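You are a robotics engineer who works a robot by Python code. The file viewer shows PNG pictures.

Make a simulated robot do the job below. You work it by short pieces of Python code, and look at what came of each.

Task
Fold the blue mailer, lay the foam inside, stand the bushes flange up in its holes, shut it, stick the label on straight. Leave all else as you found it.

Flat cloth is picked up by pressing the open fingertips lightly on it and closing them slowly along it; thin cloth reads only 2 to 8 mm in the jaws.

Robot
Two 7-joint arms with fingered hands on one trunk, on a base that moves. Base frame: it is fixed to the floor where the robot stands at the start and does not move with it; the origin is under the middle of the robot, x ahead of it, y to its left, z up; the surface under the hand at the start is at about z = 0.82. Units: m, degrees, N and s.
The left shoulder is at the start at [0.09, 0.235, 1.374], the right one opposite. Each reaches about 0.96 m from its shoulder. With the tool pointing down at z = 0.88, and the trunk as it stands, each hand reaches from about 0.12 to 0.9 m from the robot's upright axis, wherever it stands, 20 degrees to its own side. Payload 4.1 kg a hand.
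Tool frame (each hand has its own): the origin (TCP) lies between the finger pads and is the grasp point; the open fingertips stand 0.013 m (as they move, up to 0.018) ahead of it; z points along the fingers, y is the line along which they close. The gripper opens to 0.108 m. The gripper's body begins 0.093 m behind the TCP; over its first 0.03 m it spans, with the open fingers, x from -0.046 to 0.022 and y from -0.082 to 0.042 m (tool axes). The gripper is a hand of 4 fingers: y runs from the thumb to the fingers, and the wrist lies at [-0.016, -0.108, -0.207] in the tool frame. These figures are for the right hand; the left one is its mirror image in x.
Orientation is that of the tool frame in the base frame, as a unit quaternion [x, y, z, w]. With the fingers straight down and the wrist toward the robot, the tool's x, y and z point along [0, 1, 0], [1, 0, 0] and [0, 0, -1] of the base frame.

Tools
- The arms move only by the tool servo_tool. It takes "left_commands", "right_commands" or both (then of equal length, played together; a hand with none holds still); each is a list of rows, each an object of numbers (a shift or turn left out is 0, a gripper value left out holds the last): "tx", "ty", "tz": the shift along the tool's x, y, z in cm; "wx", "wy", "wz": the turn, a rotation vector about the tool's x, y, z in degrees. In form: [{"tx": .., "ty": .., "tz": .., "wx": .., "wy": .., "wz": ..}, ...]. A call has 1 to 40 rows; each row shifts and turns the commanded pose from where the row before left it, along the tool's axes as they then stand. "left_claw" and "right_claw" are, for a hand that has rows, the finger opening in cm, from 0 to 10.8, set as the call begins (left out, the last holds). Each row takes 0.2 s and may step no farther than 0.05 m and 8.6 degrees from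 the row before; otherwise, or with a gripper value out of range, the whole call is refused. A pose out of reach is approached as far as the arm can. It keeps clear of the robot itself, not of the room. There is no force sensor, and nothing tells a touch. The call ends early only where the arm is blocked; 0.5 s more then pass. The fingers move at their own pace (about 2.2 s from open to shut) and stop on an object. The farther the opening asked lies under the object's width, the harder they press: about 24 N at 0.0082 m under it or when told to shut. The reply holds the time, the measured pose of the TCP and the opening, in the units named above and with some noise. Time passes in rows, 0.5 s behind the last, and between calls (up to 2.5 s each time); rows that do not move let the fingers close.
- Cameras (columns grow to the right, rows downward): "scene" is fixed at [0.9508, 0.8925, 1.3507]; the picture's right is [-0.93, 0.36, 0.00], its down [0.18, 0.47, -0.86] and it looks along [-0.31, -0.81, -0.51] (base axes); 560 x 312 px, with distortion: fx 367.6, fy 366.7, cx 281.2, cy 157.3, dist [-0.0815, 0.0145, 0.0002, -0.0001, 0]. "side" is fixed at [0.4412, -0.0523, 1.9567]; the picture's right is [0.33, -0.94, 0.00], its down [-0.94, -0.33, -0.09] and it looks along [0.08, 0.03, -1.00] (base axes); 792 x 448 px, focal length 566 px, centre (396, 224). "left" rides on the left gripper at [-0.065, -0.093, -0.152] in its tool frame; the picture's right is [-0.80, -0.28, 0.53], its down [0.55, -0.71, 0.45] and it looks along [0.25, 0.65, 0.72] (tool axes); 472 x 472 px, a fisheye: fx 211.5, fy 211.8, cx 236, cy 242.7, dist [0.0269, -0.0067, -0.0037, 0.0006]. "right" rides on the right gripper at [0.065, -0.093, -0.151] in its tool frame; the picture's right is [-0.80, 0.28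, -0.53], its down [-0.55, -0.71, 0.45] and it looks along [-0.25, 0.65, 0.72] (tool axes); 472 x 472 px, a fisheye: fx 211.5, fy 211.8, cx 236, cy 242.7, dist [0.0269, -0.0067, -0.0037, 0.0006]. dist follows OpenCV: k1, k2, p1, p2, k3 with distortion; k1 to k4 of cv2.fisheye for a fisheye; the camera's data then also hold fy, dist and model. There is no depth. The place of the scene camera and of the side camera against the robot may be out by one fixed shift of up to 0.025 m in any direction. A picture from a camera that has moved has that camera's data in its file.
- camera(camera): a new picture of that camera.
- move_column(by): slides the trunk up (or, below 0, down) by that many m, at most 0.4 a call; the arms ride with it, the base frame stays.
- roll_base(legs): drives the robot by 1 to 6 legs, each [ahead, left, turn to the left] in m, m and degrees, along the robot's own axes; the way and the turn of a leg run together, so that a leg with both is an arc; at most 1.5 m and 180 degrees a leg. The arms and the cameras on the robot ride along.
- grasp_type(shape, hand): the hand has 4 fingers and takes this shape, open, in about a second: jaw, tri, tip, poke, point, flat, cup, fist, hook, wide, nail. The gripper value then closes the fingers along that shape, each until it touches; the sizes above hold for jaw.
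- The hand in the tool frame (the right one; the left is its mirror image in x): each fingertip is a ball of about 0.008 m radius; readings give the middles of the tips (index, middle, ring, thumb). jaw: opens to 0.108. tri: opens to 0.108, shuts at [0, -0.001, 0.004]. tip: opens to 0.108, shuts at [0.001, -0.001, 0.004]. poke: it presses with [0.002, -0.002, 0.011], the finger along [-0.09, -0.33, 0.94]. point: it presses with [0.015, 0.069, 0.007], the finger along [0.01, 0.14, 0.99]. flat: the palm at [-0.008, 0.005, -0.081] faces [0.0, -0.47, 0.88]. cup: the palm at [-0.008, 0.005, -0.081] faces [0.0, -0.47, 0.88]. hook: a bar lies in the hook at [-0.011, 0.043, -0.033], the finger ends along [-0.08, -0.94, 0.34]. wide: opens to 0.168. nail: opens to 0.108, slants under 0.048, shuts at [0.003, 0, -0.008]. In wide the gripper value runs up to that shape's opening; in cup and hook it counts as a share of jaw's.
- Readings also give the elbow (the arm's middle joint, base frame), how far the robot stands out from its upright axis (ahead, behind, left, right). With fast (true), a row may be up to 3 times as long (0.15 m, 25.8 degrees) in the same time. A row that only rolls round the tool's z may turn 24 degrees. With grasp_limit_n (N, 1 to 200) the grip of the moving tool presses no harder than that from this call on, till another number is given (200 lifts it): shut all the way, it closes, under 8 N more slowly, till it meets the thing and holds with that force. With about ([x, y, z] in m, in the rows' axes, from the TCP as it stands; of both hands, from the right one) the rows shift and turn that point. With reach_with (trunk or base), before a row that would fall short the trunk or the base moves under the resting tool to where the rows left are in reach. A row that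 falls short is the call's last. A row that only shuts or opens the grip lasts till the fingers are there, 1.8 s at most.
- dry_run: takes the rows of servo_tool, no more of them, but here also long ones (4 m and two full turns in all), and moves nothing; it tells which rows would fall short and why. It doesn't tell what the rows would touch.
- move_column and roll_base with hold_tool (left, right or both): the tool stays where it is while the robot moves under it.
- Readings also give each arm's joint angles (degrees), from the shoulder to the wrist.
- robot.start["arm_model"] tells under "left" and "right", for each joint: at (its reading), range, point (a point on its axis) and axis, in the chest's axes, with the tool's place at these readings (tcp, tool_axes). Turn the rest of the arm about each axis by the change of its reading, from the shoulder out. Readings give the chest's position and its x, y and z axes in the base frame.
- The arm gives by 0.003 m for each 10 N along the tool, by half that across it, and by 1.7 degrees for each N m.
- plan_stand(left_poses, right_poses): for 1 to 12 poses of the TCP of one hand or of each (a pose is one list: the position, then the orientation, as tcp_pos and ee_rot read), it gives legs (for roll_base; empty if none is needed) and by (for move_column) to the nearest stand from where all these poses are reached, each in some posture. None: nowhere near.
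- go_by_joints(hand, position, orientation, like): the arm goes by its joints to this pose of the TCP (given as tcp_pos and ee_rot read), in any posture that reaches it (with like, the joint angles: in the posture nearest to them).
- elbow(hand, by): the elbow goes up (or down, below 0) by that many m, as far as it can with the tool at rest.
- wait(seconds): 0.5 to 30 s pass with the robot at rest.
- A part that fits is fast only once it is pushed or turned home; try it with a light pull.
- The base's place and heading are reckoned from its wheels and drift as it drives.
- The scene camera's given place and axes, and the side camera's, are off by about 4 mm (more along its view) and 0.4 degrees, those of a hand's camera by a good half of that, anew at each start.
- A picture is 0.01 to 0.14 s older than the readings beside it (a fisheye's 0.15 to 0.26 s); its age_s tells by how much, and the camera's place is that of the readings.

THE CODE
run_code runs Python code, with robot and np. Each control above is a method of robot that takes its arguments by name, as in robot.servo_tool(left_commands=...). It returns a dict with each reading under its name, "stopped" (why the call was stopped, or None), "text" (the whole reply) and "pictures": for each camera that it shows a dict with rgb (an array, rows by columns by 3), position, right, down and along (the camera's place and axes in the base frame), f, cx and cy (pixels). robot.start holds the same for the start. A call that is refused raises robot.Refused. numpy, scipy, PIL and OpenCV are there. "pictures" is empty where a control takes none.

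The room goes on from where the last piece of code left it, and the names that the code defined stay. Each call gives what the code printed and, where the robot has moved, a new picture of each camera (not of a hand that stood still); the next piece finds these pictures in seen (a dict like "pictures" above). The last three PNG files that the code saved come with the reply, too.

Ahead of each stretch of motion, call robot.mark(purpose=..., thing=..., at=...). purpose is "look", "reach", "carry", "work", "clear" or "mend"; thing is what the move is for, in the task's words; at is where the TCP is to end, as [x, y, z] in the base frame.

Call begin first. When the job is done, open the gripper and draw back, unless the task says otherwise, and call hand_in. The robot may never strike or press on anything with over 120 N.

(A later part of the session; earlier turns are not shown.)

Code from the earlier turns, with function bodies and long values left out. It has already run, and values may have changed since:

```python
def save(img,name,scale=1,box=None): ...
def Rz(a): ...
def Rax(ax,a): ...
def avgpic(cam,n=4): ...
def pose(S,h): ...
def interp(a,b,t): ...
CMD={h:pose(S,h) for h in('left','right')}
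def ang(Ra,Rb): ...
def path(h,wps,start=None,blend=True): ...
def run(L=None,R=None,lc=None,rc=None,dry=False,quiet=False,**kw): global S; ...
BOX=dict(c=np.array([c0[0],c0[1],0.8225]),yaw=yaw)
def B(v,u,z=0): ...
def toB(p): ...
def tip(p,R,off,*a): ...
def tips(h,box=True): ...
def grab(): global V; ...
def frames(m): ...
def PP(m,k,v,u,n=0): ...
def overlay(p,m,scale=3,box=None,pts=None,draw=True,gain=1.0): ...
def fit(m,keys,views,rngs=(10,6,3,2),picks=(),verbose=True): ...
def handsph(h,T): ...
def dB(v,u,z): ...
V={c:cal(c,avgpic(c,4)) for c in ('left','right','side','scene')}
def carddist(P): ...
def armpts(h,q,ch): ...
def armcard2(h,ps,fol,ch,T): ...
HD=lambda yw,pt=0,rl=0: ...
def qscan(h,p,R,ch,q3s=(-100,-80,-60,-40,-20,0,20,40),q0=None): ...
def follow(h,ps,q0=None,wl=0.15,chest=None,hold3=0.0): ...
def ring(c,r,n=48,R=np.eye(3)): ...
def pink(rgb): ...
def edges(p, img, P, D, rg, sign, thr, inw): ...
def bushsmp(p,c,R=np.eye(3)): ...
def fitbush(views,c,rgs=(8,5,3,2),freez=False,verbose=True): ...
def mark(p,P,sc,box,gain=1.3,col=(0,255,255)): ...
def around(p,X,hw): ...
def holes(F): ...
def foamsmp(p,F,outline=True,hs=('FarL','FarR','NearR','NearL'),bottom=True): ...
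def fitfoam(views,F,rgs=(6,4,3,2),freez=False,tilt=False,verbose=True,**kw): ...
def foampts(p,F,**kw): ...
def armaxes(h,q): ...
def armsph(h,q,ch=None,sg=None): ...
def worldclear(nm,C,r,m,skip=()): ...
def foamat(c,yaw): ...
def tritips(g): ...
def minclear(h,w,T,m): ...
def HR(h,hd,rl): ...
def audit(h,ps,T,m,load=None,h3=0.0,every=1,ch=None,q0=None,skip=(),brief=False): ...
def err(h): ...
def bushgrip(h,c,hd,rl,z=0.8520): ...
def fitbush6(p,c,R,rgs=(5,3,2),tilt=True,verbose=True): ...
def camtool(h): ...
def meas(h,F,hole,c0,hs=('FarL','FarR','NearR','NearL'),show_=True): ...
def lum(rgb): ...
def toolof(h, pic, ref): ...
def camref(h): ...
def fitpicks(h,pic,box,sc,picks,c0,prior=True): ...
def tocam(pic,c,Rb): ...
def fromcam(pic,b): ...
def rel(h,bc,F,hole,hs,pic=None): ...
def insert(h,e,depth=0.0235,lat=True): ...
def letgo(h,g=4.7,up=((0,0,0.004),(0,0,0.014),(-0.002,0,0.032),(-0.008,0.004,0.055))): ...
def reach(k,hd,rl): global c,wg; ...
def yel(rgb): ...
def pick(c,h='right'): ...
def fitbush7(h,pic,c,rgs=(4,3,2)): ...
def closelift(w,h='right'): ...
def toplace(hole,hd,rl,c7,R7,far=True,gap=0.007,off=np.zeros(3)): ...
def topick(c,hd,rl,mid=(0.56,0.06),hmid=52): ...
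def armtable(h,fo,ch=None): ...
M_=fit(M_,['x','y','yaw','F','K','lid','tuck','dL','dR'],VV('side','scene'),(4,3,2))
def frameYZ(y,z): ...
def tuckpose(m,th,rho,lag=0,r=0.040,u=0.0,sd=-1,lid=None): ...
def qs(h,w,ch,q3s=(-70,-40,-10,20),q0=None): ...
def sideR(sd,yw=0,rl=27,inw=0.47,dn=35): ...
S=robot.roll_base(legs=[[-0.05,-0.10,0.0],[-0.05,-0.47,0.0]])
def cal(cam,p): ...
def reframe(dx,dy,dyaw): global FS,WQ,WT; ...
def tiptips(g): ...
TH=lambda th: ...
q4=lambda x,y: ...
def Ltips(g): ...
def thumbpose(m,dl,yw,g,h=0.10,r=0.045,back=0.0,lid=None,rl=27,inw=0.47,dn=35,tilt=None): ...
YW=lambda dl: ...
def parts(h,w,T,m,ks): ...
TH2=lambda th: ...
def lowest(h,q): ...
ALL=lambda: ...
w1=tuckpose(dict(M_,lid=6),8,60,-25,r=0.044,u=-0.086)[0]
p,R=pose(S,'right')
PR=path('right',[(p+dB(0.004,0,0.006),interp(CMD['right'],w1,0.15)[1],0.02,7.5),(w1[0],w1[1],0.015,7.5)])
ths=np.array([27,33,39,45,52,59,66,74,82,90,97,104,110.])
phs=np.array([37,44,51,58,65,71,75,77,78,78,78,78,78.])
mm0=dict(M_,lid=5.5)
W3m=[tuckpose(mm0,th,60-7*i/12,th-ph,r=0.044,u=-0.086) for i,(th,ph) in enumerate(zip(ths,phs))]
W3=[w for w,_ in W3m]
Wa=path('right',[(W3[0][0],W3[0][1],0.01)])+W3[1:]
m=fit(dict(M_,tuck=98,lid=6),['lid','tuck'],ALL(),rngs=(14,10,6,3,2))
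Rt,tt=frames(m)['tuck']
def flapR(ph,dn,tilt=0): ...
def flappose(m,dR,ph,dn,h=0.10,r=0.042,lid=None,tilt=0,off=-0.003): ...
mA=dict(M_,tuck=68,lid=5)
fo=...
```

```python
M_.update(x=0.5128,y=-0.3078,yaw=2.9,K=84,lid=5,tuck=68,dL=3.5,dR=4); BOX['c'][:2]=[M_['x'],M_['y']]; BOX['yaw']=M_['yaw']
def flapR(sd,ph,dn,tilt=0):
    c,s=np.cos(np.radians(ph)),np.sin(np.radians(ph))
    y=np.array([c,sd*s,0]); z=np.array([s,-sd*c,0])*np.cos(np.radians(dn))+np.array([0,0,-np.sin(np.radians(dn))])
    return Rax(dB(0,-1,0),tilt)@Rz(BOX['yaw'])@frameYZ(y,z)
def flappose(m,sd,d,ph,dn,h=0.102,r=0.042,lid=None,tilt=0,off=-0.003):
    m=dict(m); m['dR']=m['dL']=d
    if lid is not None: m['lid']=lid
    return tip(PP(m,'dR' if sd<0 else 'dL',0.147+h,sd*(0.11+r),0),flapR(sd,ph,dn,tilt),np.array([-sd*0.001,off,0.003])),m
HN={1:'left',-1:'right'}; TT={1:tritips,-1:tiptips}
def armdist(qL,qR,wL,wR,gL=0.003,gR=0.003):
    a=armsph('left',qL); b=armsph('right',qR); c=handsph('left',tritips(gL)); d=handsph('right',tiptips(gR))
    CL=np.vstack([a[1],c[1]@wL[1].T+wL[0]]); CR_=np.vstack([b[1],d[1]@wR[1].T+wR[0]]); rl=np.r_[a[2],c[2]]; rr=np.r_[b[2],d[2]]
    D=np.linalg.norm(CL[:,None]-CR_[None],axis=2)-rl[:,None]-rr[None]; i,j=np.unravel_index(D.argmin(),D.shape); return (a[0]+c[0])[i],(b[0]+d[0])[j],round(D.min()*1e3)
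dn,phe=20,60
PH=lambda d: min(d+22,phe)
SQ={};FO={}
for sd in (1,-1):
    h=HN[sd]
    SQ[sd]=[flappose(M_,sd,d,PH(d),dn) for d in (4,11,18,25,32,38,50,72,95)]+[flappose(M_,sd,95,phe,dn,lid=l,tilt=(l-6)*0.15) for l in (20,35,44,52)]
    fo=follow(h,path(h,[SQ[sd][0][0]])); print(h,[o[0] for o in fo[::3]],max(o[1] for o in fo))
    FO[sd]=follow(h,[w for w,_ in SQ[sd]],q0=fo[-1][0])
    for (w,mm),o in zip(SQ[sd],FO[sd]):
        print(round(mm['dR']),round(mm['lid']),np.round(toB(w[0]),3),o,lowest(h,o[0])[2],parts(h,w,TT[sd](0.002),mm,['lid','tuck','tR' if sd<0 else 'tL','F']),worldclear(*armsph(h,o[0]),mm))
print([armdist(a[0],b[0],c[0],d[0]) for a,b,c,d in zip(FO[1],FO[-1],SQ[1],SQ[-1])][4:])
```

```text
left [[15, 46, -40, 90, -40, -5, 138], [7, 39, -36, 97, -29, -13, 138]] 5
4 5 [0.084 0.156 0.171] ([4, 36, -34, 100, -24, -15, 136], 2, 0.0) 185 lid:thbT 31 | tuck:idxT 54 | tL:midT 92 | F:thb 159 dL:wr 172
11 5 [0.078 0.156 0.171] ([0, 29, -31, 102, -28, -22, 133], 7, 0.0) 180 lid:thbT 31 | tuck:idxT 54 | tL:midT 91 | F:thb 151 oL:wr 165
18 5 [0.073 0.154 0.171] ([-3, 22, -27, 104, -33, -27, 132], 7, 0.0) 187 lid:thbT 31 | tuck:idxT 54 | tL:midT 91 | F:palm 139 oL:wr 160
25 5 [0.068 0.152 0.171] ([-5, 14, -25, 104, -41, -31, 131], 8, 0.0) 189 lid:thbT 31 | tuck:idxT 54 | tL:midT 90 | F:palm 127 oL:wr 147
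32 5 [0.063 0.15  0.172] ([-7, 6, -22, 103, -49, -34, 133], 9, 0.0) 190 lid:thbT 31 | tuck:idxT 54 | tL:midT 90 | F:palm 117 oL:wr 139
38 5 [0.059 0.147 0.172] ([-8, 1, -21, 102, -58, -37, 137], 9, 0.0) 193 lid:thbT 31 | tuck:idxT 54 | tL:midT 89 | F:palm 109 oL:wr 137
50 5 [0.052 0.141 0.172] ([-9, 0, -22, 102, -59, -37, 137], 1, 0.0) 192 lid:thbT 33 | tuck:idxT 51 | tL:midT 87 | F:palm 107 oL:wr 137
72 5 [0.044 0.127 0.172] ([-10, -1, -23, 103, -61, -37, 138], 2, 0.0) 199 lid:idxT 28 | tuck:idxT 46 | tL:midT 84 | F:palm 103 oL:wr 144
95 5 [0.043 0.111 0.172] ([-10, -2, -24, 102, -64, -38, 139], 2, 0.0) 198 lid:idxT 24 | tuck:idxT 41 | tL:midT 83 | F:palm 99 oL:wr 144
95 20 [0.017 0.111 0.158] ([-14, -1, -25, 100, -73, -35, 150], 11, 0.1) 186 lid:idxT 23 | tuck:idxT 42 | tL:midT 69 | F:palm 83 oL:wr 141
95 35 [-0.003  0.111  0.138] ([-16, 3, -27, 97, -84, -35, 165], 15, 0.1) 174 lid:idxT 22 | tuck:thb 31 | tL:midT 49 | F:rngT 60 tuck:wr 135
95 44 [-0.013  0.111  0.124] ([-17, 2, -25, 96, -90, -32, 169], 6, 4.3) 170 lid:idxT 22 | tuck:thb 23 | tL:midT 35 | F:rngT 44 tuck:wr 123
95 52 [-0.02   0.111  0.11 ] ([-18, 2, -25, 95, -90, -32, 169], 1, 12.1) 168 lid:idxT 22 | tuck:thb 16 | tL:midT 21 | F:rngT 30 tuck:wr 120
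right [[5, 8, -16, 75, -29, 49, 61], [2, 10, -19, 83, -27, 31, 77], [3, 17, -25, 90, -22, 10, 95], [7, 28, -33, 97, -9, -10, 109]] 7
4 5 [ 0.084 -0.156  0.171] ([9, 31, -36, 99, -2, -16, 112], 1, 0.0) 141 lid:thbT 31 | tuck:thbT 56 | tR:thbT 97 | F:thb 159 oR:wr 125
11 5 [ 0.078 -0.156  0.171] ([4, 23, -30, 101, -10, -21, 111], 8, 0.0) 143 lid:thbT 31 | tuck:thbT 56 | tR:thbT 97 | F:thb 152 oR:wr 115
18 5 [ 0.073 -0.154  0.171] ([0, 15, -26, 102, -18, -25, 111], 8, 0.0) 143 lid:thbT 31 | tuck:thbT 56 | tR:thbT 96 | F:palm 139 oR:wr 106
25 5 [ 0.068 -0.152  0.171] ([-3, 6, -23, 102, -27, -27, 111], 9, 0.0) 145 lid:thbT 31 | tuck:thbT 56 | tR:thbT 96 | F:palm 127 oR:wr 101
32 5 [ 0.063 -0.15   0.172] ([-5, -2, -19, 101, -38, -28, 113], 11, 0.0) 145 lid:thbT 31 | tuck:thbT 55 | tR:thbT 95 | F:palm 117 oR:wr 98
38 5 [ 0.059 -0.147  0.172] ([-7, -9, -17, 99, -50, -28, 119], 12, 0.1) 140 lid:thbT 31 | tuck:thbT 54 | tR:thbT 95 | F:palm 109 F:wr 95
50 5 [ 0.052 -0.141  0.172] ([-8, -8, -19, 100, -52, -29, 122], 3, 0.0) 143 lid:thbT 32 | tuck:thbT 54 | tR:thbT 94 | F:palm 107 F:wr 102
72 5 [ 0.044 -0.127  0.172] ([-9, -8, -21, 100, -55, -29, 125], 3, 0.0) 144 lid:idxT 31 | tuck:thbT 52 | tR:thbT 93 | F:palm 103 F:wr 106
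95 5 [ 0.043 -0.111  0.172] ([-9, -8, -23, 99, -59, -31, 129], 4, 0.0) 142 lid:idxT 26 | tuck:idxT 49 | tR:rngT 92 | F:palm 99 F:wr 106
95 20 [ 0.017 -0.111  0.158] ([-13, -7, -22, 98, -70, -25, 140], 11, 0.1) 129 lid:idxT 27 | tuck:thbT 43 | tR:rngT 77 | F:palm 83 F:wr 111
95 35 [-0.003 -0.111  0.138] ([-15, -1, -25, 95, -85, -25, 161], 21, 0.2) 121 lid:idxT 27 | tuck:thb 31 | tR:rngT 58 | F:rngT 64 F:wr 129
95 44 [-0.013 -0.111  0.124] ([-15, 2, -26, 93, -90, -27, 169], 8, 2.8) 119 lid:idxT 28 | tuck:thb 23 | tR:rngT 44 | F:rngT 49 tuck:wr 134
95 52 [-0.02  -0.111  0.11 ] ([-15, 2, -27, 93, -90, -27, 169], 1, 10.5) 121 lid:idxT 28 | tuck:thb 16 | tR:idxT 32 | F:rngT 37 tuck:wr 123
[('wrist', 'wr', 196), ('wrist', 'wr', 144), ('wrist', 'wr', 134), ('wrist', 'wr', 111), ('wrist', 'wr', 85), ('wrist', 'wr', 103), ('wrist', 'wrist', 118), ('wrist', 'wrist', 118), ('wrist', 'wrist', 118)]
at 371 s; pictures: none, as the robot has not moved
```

```python
wR0=flappose(M_,-1,4,22,dn,off=0)[0]; wL0=flappose(M_,1,4,22,dn,off=0)[0]
a=CMD['right']; f=lambda t: interp(a,wR0,t)[1]
print(np.round(toB(a[0]),3),ang(a[1],wR0[1]))
PR=path('right',[(B(0.036,-0.100,0.229),f(0.12),0.012,7.5),(B(0.036,-0.135,0.238),f(0.3),0.02,7.5),(B(0.062,-0.185,0.215),f(0.65),0.025,7.5),(B(0.076,-0.190,0.185),f(0.92),0.025,7.5),(wR0[0],wR0[1],0.014,7.5)])
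fo=follow('right',PR)
for w,o in zip(PR,fo): print(np.round(toB(w[0]),3),o,lowest('right',o[0])[2],parts('right',w,tiptips(0.034),M_,['lid','tuck','dR']))
a=CMD['left']; f=lambda t: interp(a,wL0,t)[1]
print(np.round(toB(a[0]),3),ang(a[1],wL0[1]))
PL=path('left',[(B(0.115,0.205,0.185),f(0.35),0.016,6),(B(0.08,0.198,0.182),f(0.85),0.016,6),(wL0[0],wL0[1],0.014,6)])
fo=follow('left',PL)
for w,o in zip(PL,fo): print(np.round(toB(w[0]),3),o,parts('left',w,tritips(0.04),M_,['lid','tuck','dL']))
```

```text
[ 0.041 -0.089  0.204] 78.51446749746684
[ 0.039 -0.093  0.214] ([5, 8, -16, 77, -30, 50, 61], 5, 0.0) 44 lid:idxT 35 | tuck:idxT -7 | dR:idxT 42
[ 0.037 -0.098  0.225] ([4, 9, -17, 81, -30, 45, 65], 5, 0.0) 59 lid:idxT 40 | tuck:idxT 2 | dR:idxT 47
[ 0.036 -0.11   0.232] ([2, 11, -17, 85, -30, 40, 71], 6, 0.0) 68 lid:idxT 43 | tuck:idxT 9 | dR:idxT 48
[ 0.036 -0.128  0.236] ([1, 14, -18, 89, -29, 33, 78], 7, 0.0) 83 lid:idxT 46 | tuck:idxT 22 | dR:idxT 51
[ 0.04  -0.143  0.234] ([1, 17, -19, 91, -27, 27, 84], 6, 0.0) 92 lid:idxT 47 | tuck:thbT 34 | dR:idxT 49
[ 0.047 -0.156  0.228] ([1, 20, -21, 92, -26, 22, 90], 6, 0.0) 94 lid:idxT 49 | tuck:thbT 43 | dR:idxT 42
[ 0.054 -0.169  0.222] ([2, 24, -23, 93, -23, 16, 96], 6, 0.0) 102 lid:idxT 56 | tuck:thbT 54 | dR:idxT 37
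[ 0.061 -0.182  0.216] ([3, 28, -25, 94, -20, 11, 102], 6, 0.0) 110 lid:idxT 67 | tuck:thbT 66 | dR:idxT 33
[ 0.066 -0.186  0.207] ([5, 31, -28, 95, -17, 6, 107], 5, 0.0) 121 lid:thbT 68 | tuck:thbT 71 | dR:idxT 25
[ 0.07  -0.188  0.197] ([6, 34, -32, 96, -13, 1, 112], 5, 0.0) 122 lid:thbT 67 | tuck:thbT 74 | dR:idxT 20
[ 0.075 -0.19   0.187] ([9, 37, -36, 97, -8, -4, 116], 5, 0.0) 133 lid:thbT 66 | tuck:thbT 77 | dR:thbT 20
[ 0.078 -0.18   0.181] ([10, 37, -38, 97, -6, -6, 116], 3, 0.0) 132 lid:thbT 56 | tuck:thbT 71 | dR:idxT 16
[ 0.08  -0.167  0.176] ([11, 36, -39, 97, -4, -9, 117], 2, 0.0) 134 lid:thbT 44 | tuck:thbT 63 | dR:idxT 14
[ 0.082 -0.155  0.171] ([11, 36, -40, 97, -3, -11, 117], 2, 0.0) 131 lid:thbT 33 | tuck:thbT 58 | dR:thbT 15
[0.139 0.193 0.185] 35.50474582985244
[0.129 0.198 0.185] ([14, 48, -39, 90, -40, -3, 137], 4, 0.0) lid:thbT 75 | tuck:thbT 90 | dL:thbT 22
[0.118 0.204 0.185] ([12, 48, -38, 92, -36, -3, 137], 4, 0.0) lid:thbT 77 | tuck:thbT 92 | dL:thbT 19
[0.107 0.203 0.184] ([10, 47, -37, 94, -33, -4, 137], 4, 0.0) lid:thbT 76 | tuck:thbT 90 | dL:thbT 16
[0.096 0.201 0.183] ([8, 46, -36, 96, -29, -6, 137], 4, 0.0) lid:thbT 73 | tuck:thbT 87 | dL:thbT 15
[0.086 0.199 0.182] ([5, 45, -35, 98, -25, -7, 137], 4, 0.0) lid:thbT 73 | tuck:thbT 86 | dL:thbT 19
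[0.08  0.192 0.18 ] ([4, 44, -35, 99, -23, -8, 136], 3, 0.0) lid:thbT 67 | tuck:thbT 81 | dL:thbT 20
[0.081 0.18  0.177] ([4, 42, -35, 100, -21, -10, 134], 2, 0.0) lid:thbT 56 | tuck:thbT 72 | dL:thbT 17
[0.081 0.167 0.174] ([5, 40, -35, 100, -19, -11, 132], 2, 0.0) lid:thbT 45 | tuck:thbT 64 | dL:midT 17
[0.082 0.155 0.171] ([5, 38, -35, 100, -18, -12, 131], 2, 0.0) lid:thbT 34 | tuck:thbT 58 | dL:midT 16
at 371 s; pictures: none, as the robot has not moved
```

```python
PL2=[CMD['left']]*(len(PR)-len(PL))+PL
robot.mark(purpose='reach',thing='blue mailer (dust flaps of the lid)',at=np.round(wR0[0],3).tolist())
run(L=PL2,R=PR,lc=4.0,rc=3.4)
grab()
m=fit(dict(M_),['tuck'],ALL(),rngs=(14,10,6,3,2))
m=fit(m,['x','y','yaw','K','lid','tuck','dL','dR'],ALL(),rngs=(6,4,3,2))
m2=fit(m,['x','y','yaw','lid','tuck','dL','dR'],[V['left'],V['right']],rngs=(4,3,2))
save(overlay(V['side'],m,3,around(V['side'],B(0.03,0,0.1),150)),'a.png')
save(np.hstack([overlay(V['left'],m,2),overlay(V['right'],m,2)]),'b.png')
for mm in (m,m2):
  for h,k in (('left','dL'),('right','dR')):
    Rt,tt=frames(mm)[k]; print(h,[np.round(Rt.T@(t-tt),4).tolist() for t in tips(h,False)])
```

```text
left tcp [ 0.5887 -0.1478  0.994 ] err mm [ 2.3  1.2 -0.7] deg 0.4 gap 0.0402 q [5, 40, -36, 97, -32, -9, 147] elbow [0.11 0.14 1.08]
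right tcp [ 0.6016 -0.4586  0.9953] err mm [-0.5 -0.3  0.6] deg 0.2 gap 0.0359 q [11, 36, -40, 98, -4, -12, 117] elbow [ 0.14 -0.77  1.08]
{'tuck': 61.2} n [129, 130, 264, 265] med 0.75
{'x': 0.5125, 'y': -0.3095, 'yaw': 3.1, 'K': 84.8, 'lid': 5.9, 'tuck': 57.4, 'dL': 4.4, 'dR': 5.0} n [147, 137, 317, 272] med 0.51
{'x': 0.5159, 'y': -0.3073, 'yaw': 2.6, 'lid': 9.7, 'tuck': 50.8, 'dL': 2.5, 'dR': 2.0} n [149, 158] med 0.75
left [[0.2552, 0.1588, -0.0337], [0.2379, 0.1645, -0.0327], [0.2432, 0.2165, 0.0203], [0.2459, 0.1473, 0.0193]]
right [[0.2483, -0.1573, -0.028], [0.2579, -0.2021, 0.0157], [0.2454, -0.2141, 0.0242], [0.2467, -0.1446, 0.0213]]
left [[0.2534, 0.1586, -0.0343], [0.2362, 0.1644, -0.0319], [0.2453, 0.2142, 0.0227], [0.2475, 0.1451, 0.0187]]
right [[0.2467, -0.1597, -0.03], [0.2593, -0.2025, 0.0148], [0.2475, -0.2141, 0.0247], [0.2482, -0.1448, 0.0187]]
at 375 s; pictures: scene, right, left, side, a.png, b.png
```

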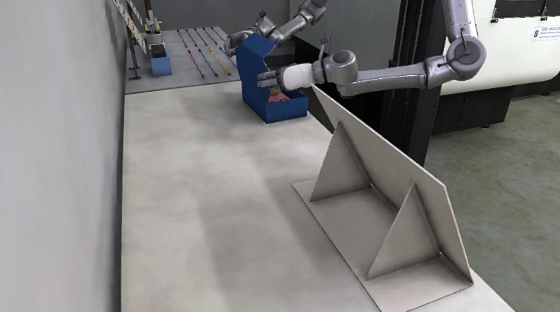

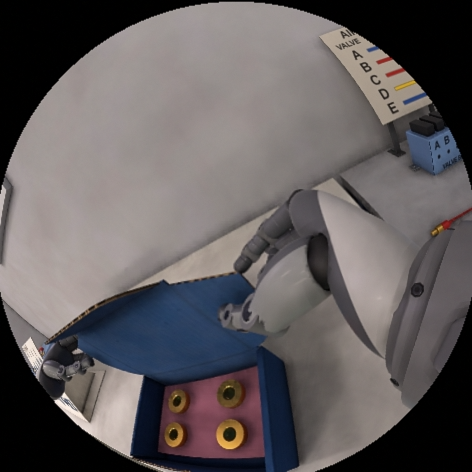

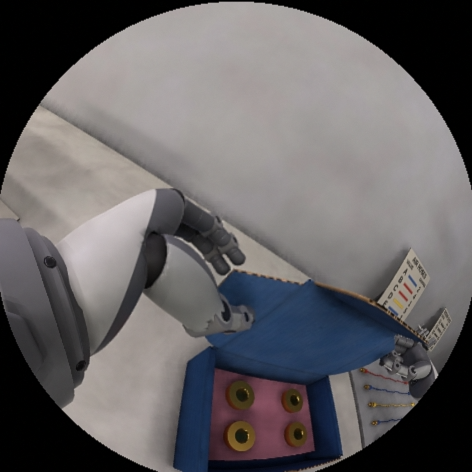

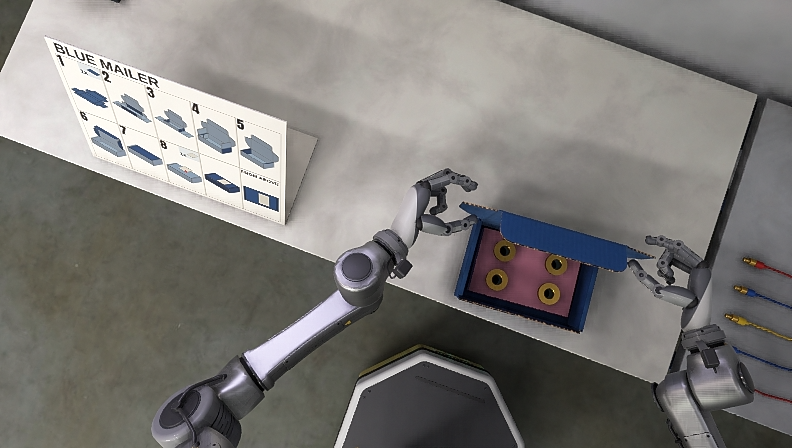

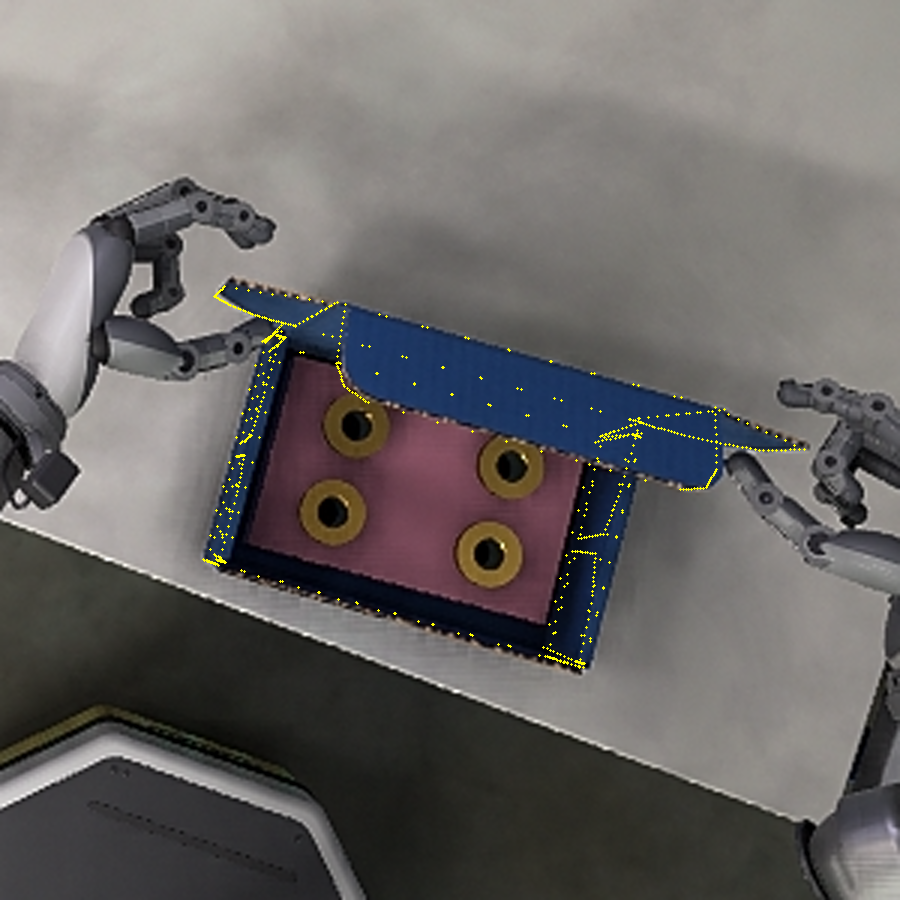

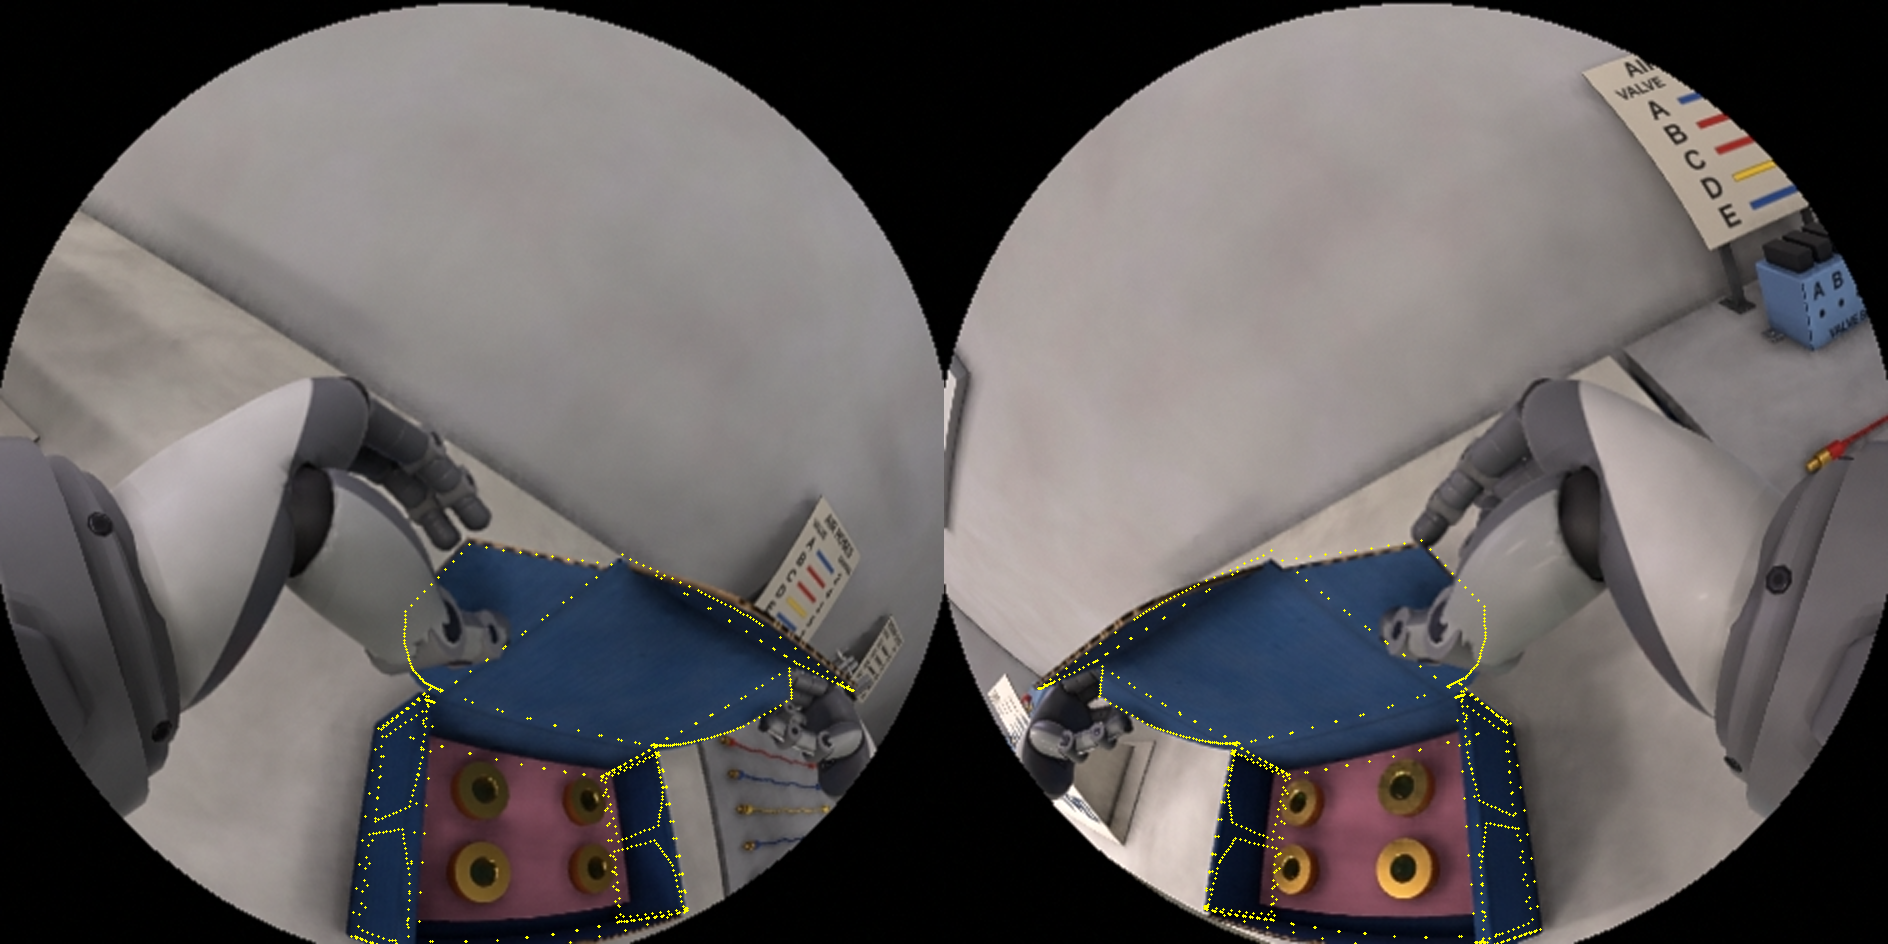

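```python
M_.update(x=0.5135,y=-0.3085,yaw=2.9,K=84.5,lid=6.3,tuck=55,dL=3.5,dR=4); BOX['c'][:2]=[M_['x'],M_['y']]; BOX['yaw']=M_['yaw']
ds=[9,15,21,27,33,40,48,56,64,72,80,87,94,100]; phs_=[28,35,42,48,54,58,60,60,60,60,60,60,60,60]
WF={sd:[flappose(M_,sd,d,ph,dn)[0] for d,ph in zip(ds,phs_)] for sd in (1,-1)}
for sd in (1,-1):
    h=HN[sd]; fo=follow(h,WF[sd]); print(h,np.round(WF[sd][0][0]-CMD[h][0],4),fo[-1],max(o[1] for o in fo))
robot.mark(purpose='work',thing='blue mailer (dust flaps of the lid)',at=np.round(WF[-1][-1][0],3).tolist())
run(L=[CMD['left']],R=[CMD['right']],lc=0,rc=0,grasp_limit_n=18)
print(S['left_fingertips'],S['right_fingertips'])
for h,k in (('left','dL'),('right','dR')):
    Rt,tt=frames(M_)[k]; print(h,[np.round(Rt.T@(t-tt),4).tolist() for t in tips(h,False)])
if max(S['left_finger_gap'],S['right_finger_gap'])<0.008:
    run(L=WF[1],R=WF[-1])
    grab()
    m=fit(dict(M_,dL=93,dR=93),['x','y','yaw','lid','tuck','dL','dR'],ALL(),rngs=(10,6,4,3,2))
    save(overlay(V['side'],m,3,around(V['side'],B(0.03,0,0.1),150)),'a.png')
    save(np.hstack([overlay(V['left'],m,2),overlay(V['right'],m,2)]),'b.png')
    for h,k in (('left','dL'),('right','dR')):
        Rt,tt=frames(m)[k]; print(h,[np.round(Rt.T@(t-tt),4).tolist() for t in tips(h,False)])
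```

```text
left [-0.0044 -0.0001 -0.0001] ([-10, -1, -26, 102, -65, -39, 141], 0, 0.0) 8
right [-0.0044 -0.0018 -0.0001] ([-8, -4, -27, 99, -61, -34, 135], 1, 0.0) 9
left tcp [ 0.5893 -0.1484  0.9949] err mm [2.9 0.6 0.2] deg 0.6 gap 0.0002 q [5, 40, -36, 97, -32, -9, 147] elbow [0.11 0.14 1.08]
right tcp [ 0.6012 -0.4582  0.9935] err mm [-0.9  0.1 -1.2] deg 0.3 gap 0.0008 q [11, 36, -40, 98, -4, -12, 117] elbow [ 0.13 -0.77  1.08]
[[-0.0085, 0.0038, 0.0044], [0.0092, 0.0036, 0.0048], [0.0266, -0.0065, -0.0671], [-0.0005, -0.0103, 0.0021]] [[0.0031, 0.005, 0.0046], [-0.0088, -0.0025, -0.057], [-0.0269, -0.0073, -0.0649], [0.0009, -0.0079, 0.0035]]
left [[0.2556, 0.1503, -0.0106], [0.2389, 0.1557, -0.0085], [0.2475, 0.2224, 0.0237], [0.249, 0.1506, 0.0044]]
right [[0.2491, -0.1503, -0.0077], [0.2595, -0.207, 0.0182], [0.2453, -0.2186, 0.0271], [0.2475, -0.1481, 0.0052]]
left tcp [ 0.5471 -0.1922  0.9949] err mm [-0.2  7.6  0.7] deg 1.1 gap 0.001 q [-6, 8, -33, 103, -62, -49, 149] elbow [ 0.03 -0.05  1.01]
right tcp [ 0.5559 -0.4188  0.9959] err mm [-2.2 -5.5  1.7] deg 1.1 gap 0.0004 q [-5, 4, -33, 100, -61, -42, 143] elbow [ 0.03 -0.57  1.  ]
{'x': 0.512, 'y': -0.3095, 'yaw': 3.2, 'lid': 3.2, 'tuck': 56.7, 'dL': 95.4, 'dR': 91.9} n [98, 96, 261, 292] med 0.72
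left [[0.2548, 0.1465, -0.0102], [0.2359, 0.1517, -0.0137], [0.2437, 0.2202, -0.0487], [0.2467, 0.1591, 0.0016]]
right [[0.2506, -0.1525, -0.0056], [0.2591, -0.2143, -0.0333], [0.245, -0.226, -0.0381], [0.2486, -0.1612, 0.0068]]
at 381 s; pictures: scene, right, left, side, a.png, b.png
```

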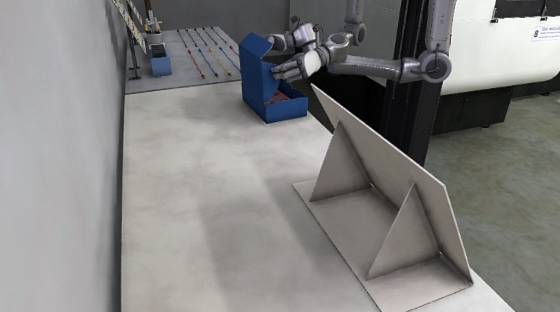

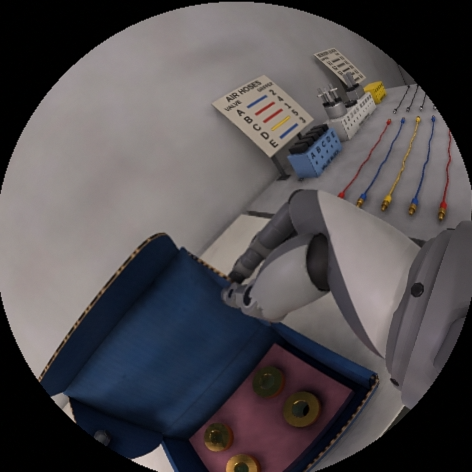

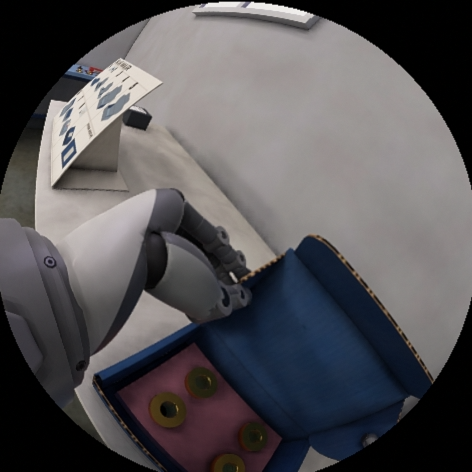

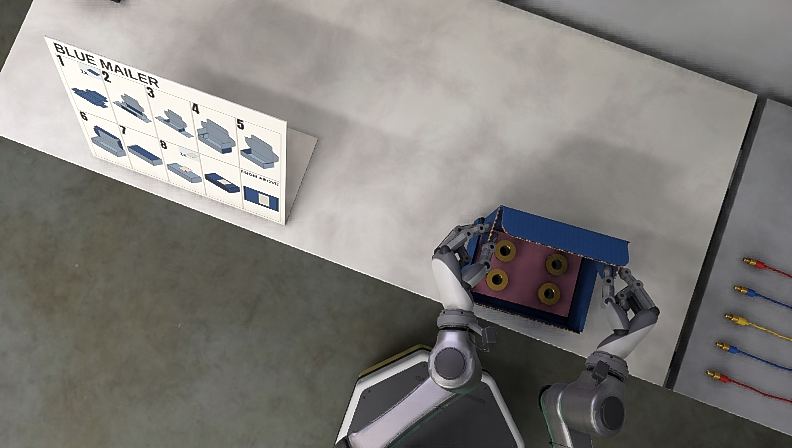

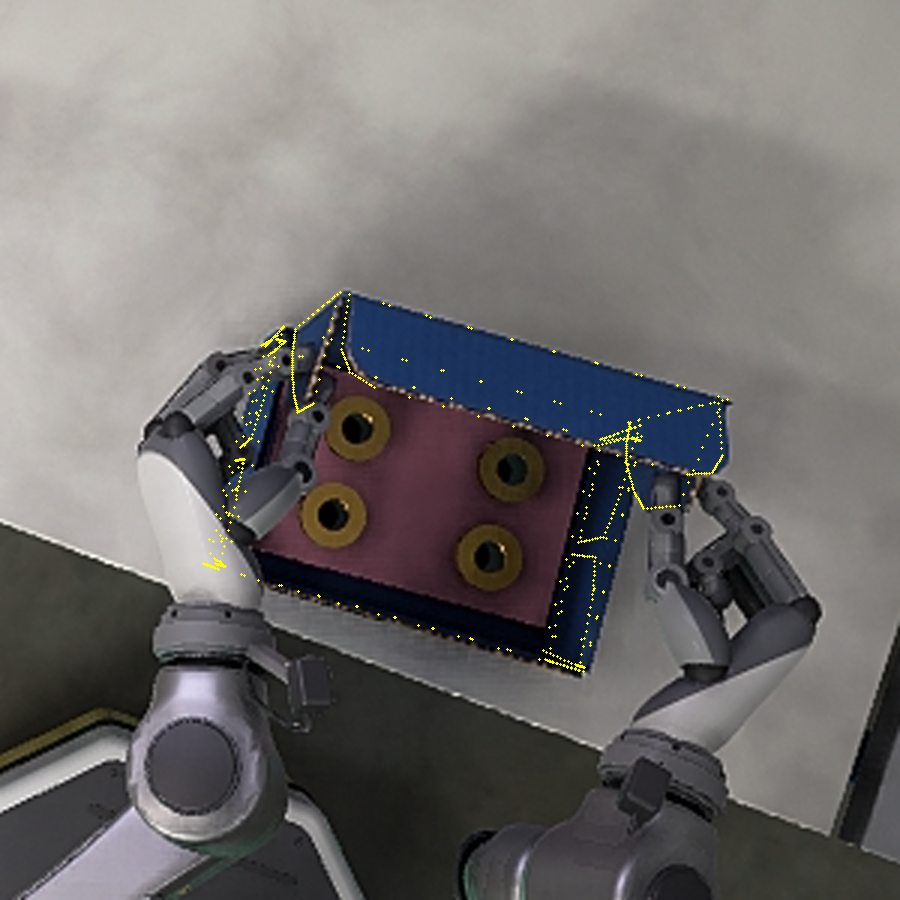

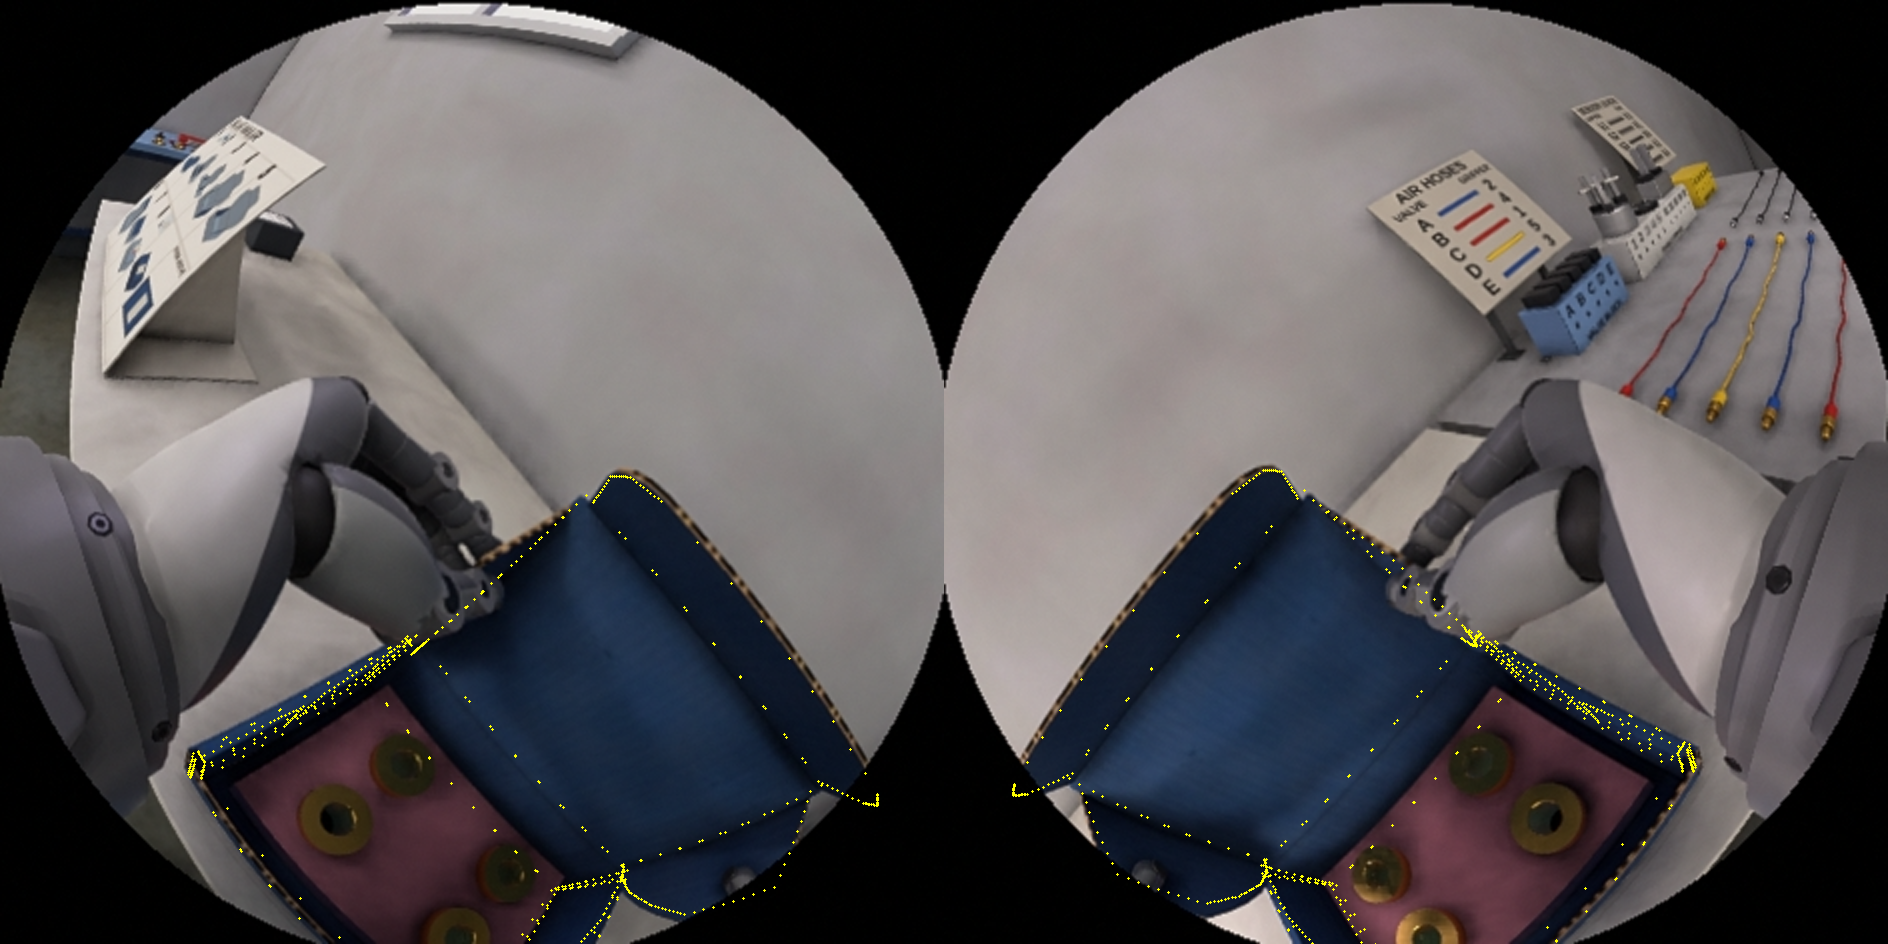

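```python
mD=dict(m)
ms=[fit(dict(m),['x','y','yaw','lid','tuck','dL','dR'],[V[c]],rngs=(4,3,2)) for c in ('left','right','side')]
a=np.hstack([overlay(V['left'],m,6,(150,230,310,390),draw=False,gain=2.0),overlay(V['right'],m,6,(190,230,350,390),draw=False,gain=2.0)]); save(a,'a.png')
b=np.hstack([overlay(V['left'],m,8,(280,352,400,472),draw=False,gain=2.5),overlay(V['right'],m,8,(70,352,190,472),draw=False,gain=2.5)]); save(b,'b.png')
sp=avgpic('side',6) if 'avgpic' in globals() else V['side']
save(overlay(sp,m,7,(450,190,650,345),draw=False,gain=1.5),'c.png')
```

```text
{'x': 0.5098, 'y': -0.3077, 'yaw': 2.0, 'lid': 4.6, 'tuck': 54.1, 'dL': 97.3, 'dR': 98.3} n [98] med 0.46
{'x': 0.5148, 'y': -0.3095, 'yaw': 4.2, 'lid': 8.2, 'tuck': 49.7, 'dL': 91.5, 'dR': 91.6} n [100] med 0.42
{'x': 0.5121, 'y': -0.3115, 'yaw': 2.6, 'lid': 3.1, 'tuck': 52.7, 'dL': 108.4, 'dR': 92.2} n [268] med 0.27
at 381 s; pictures: a.png, b.png, c.png
```

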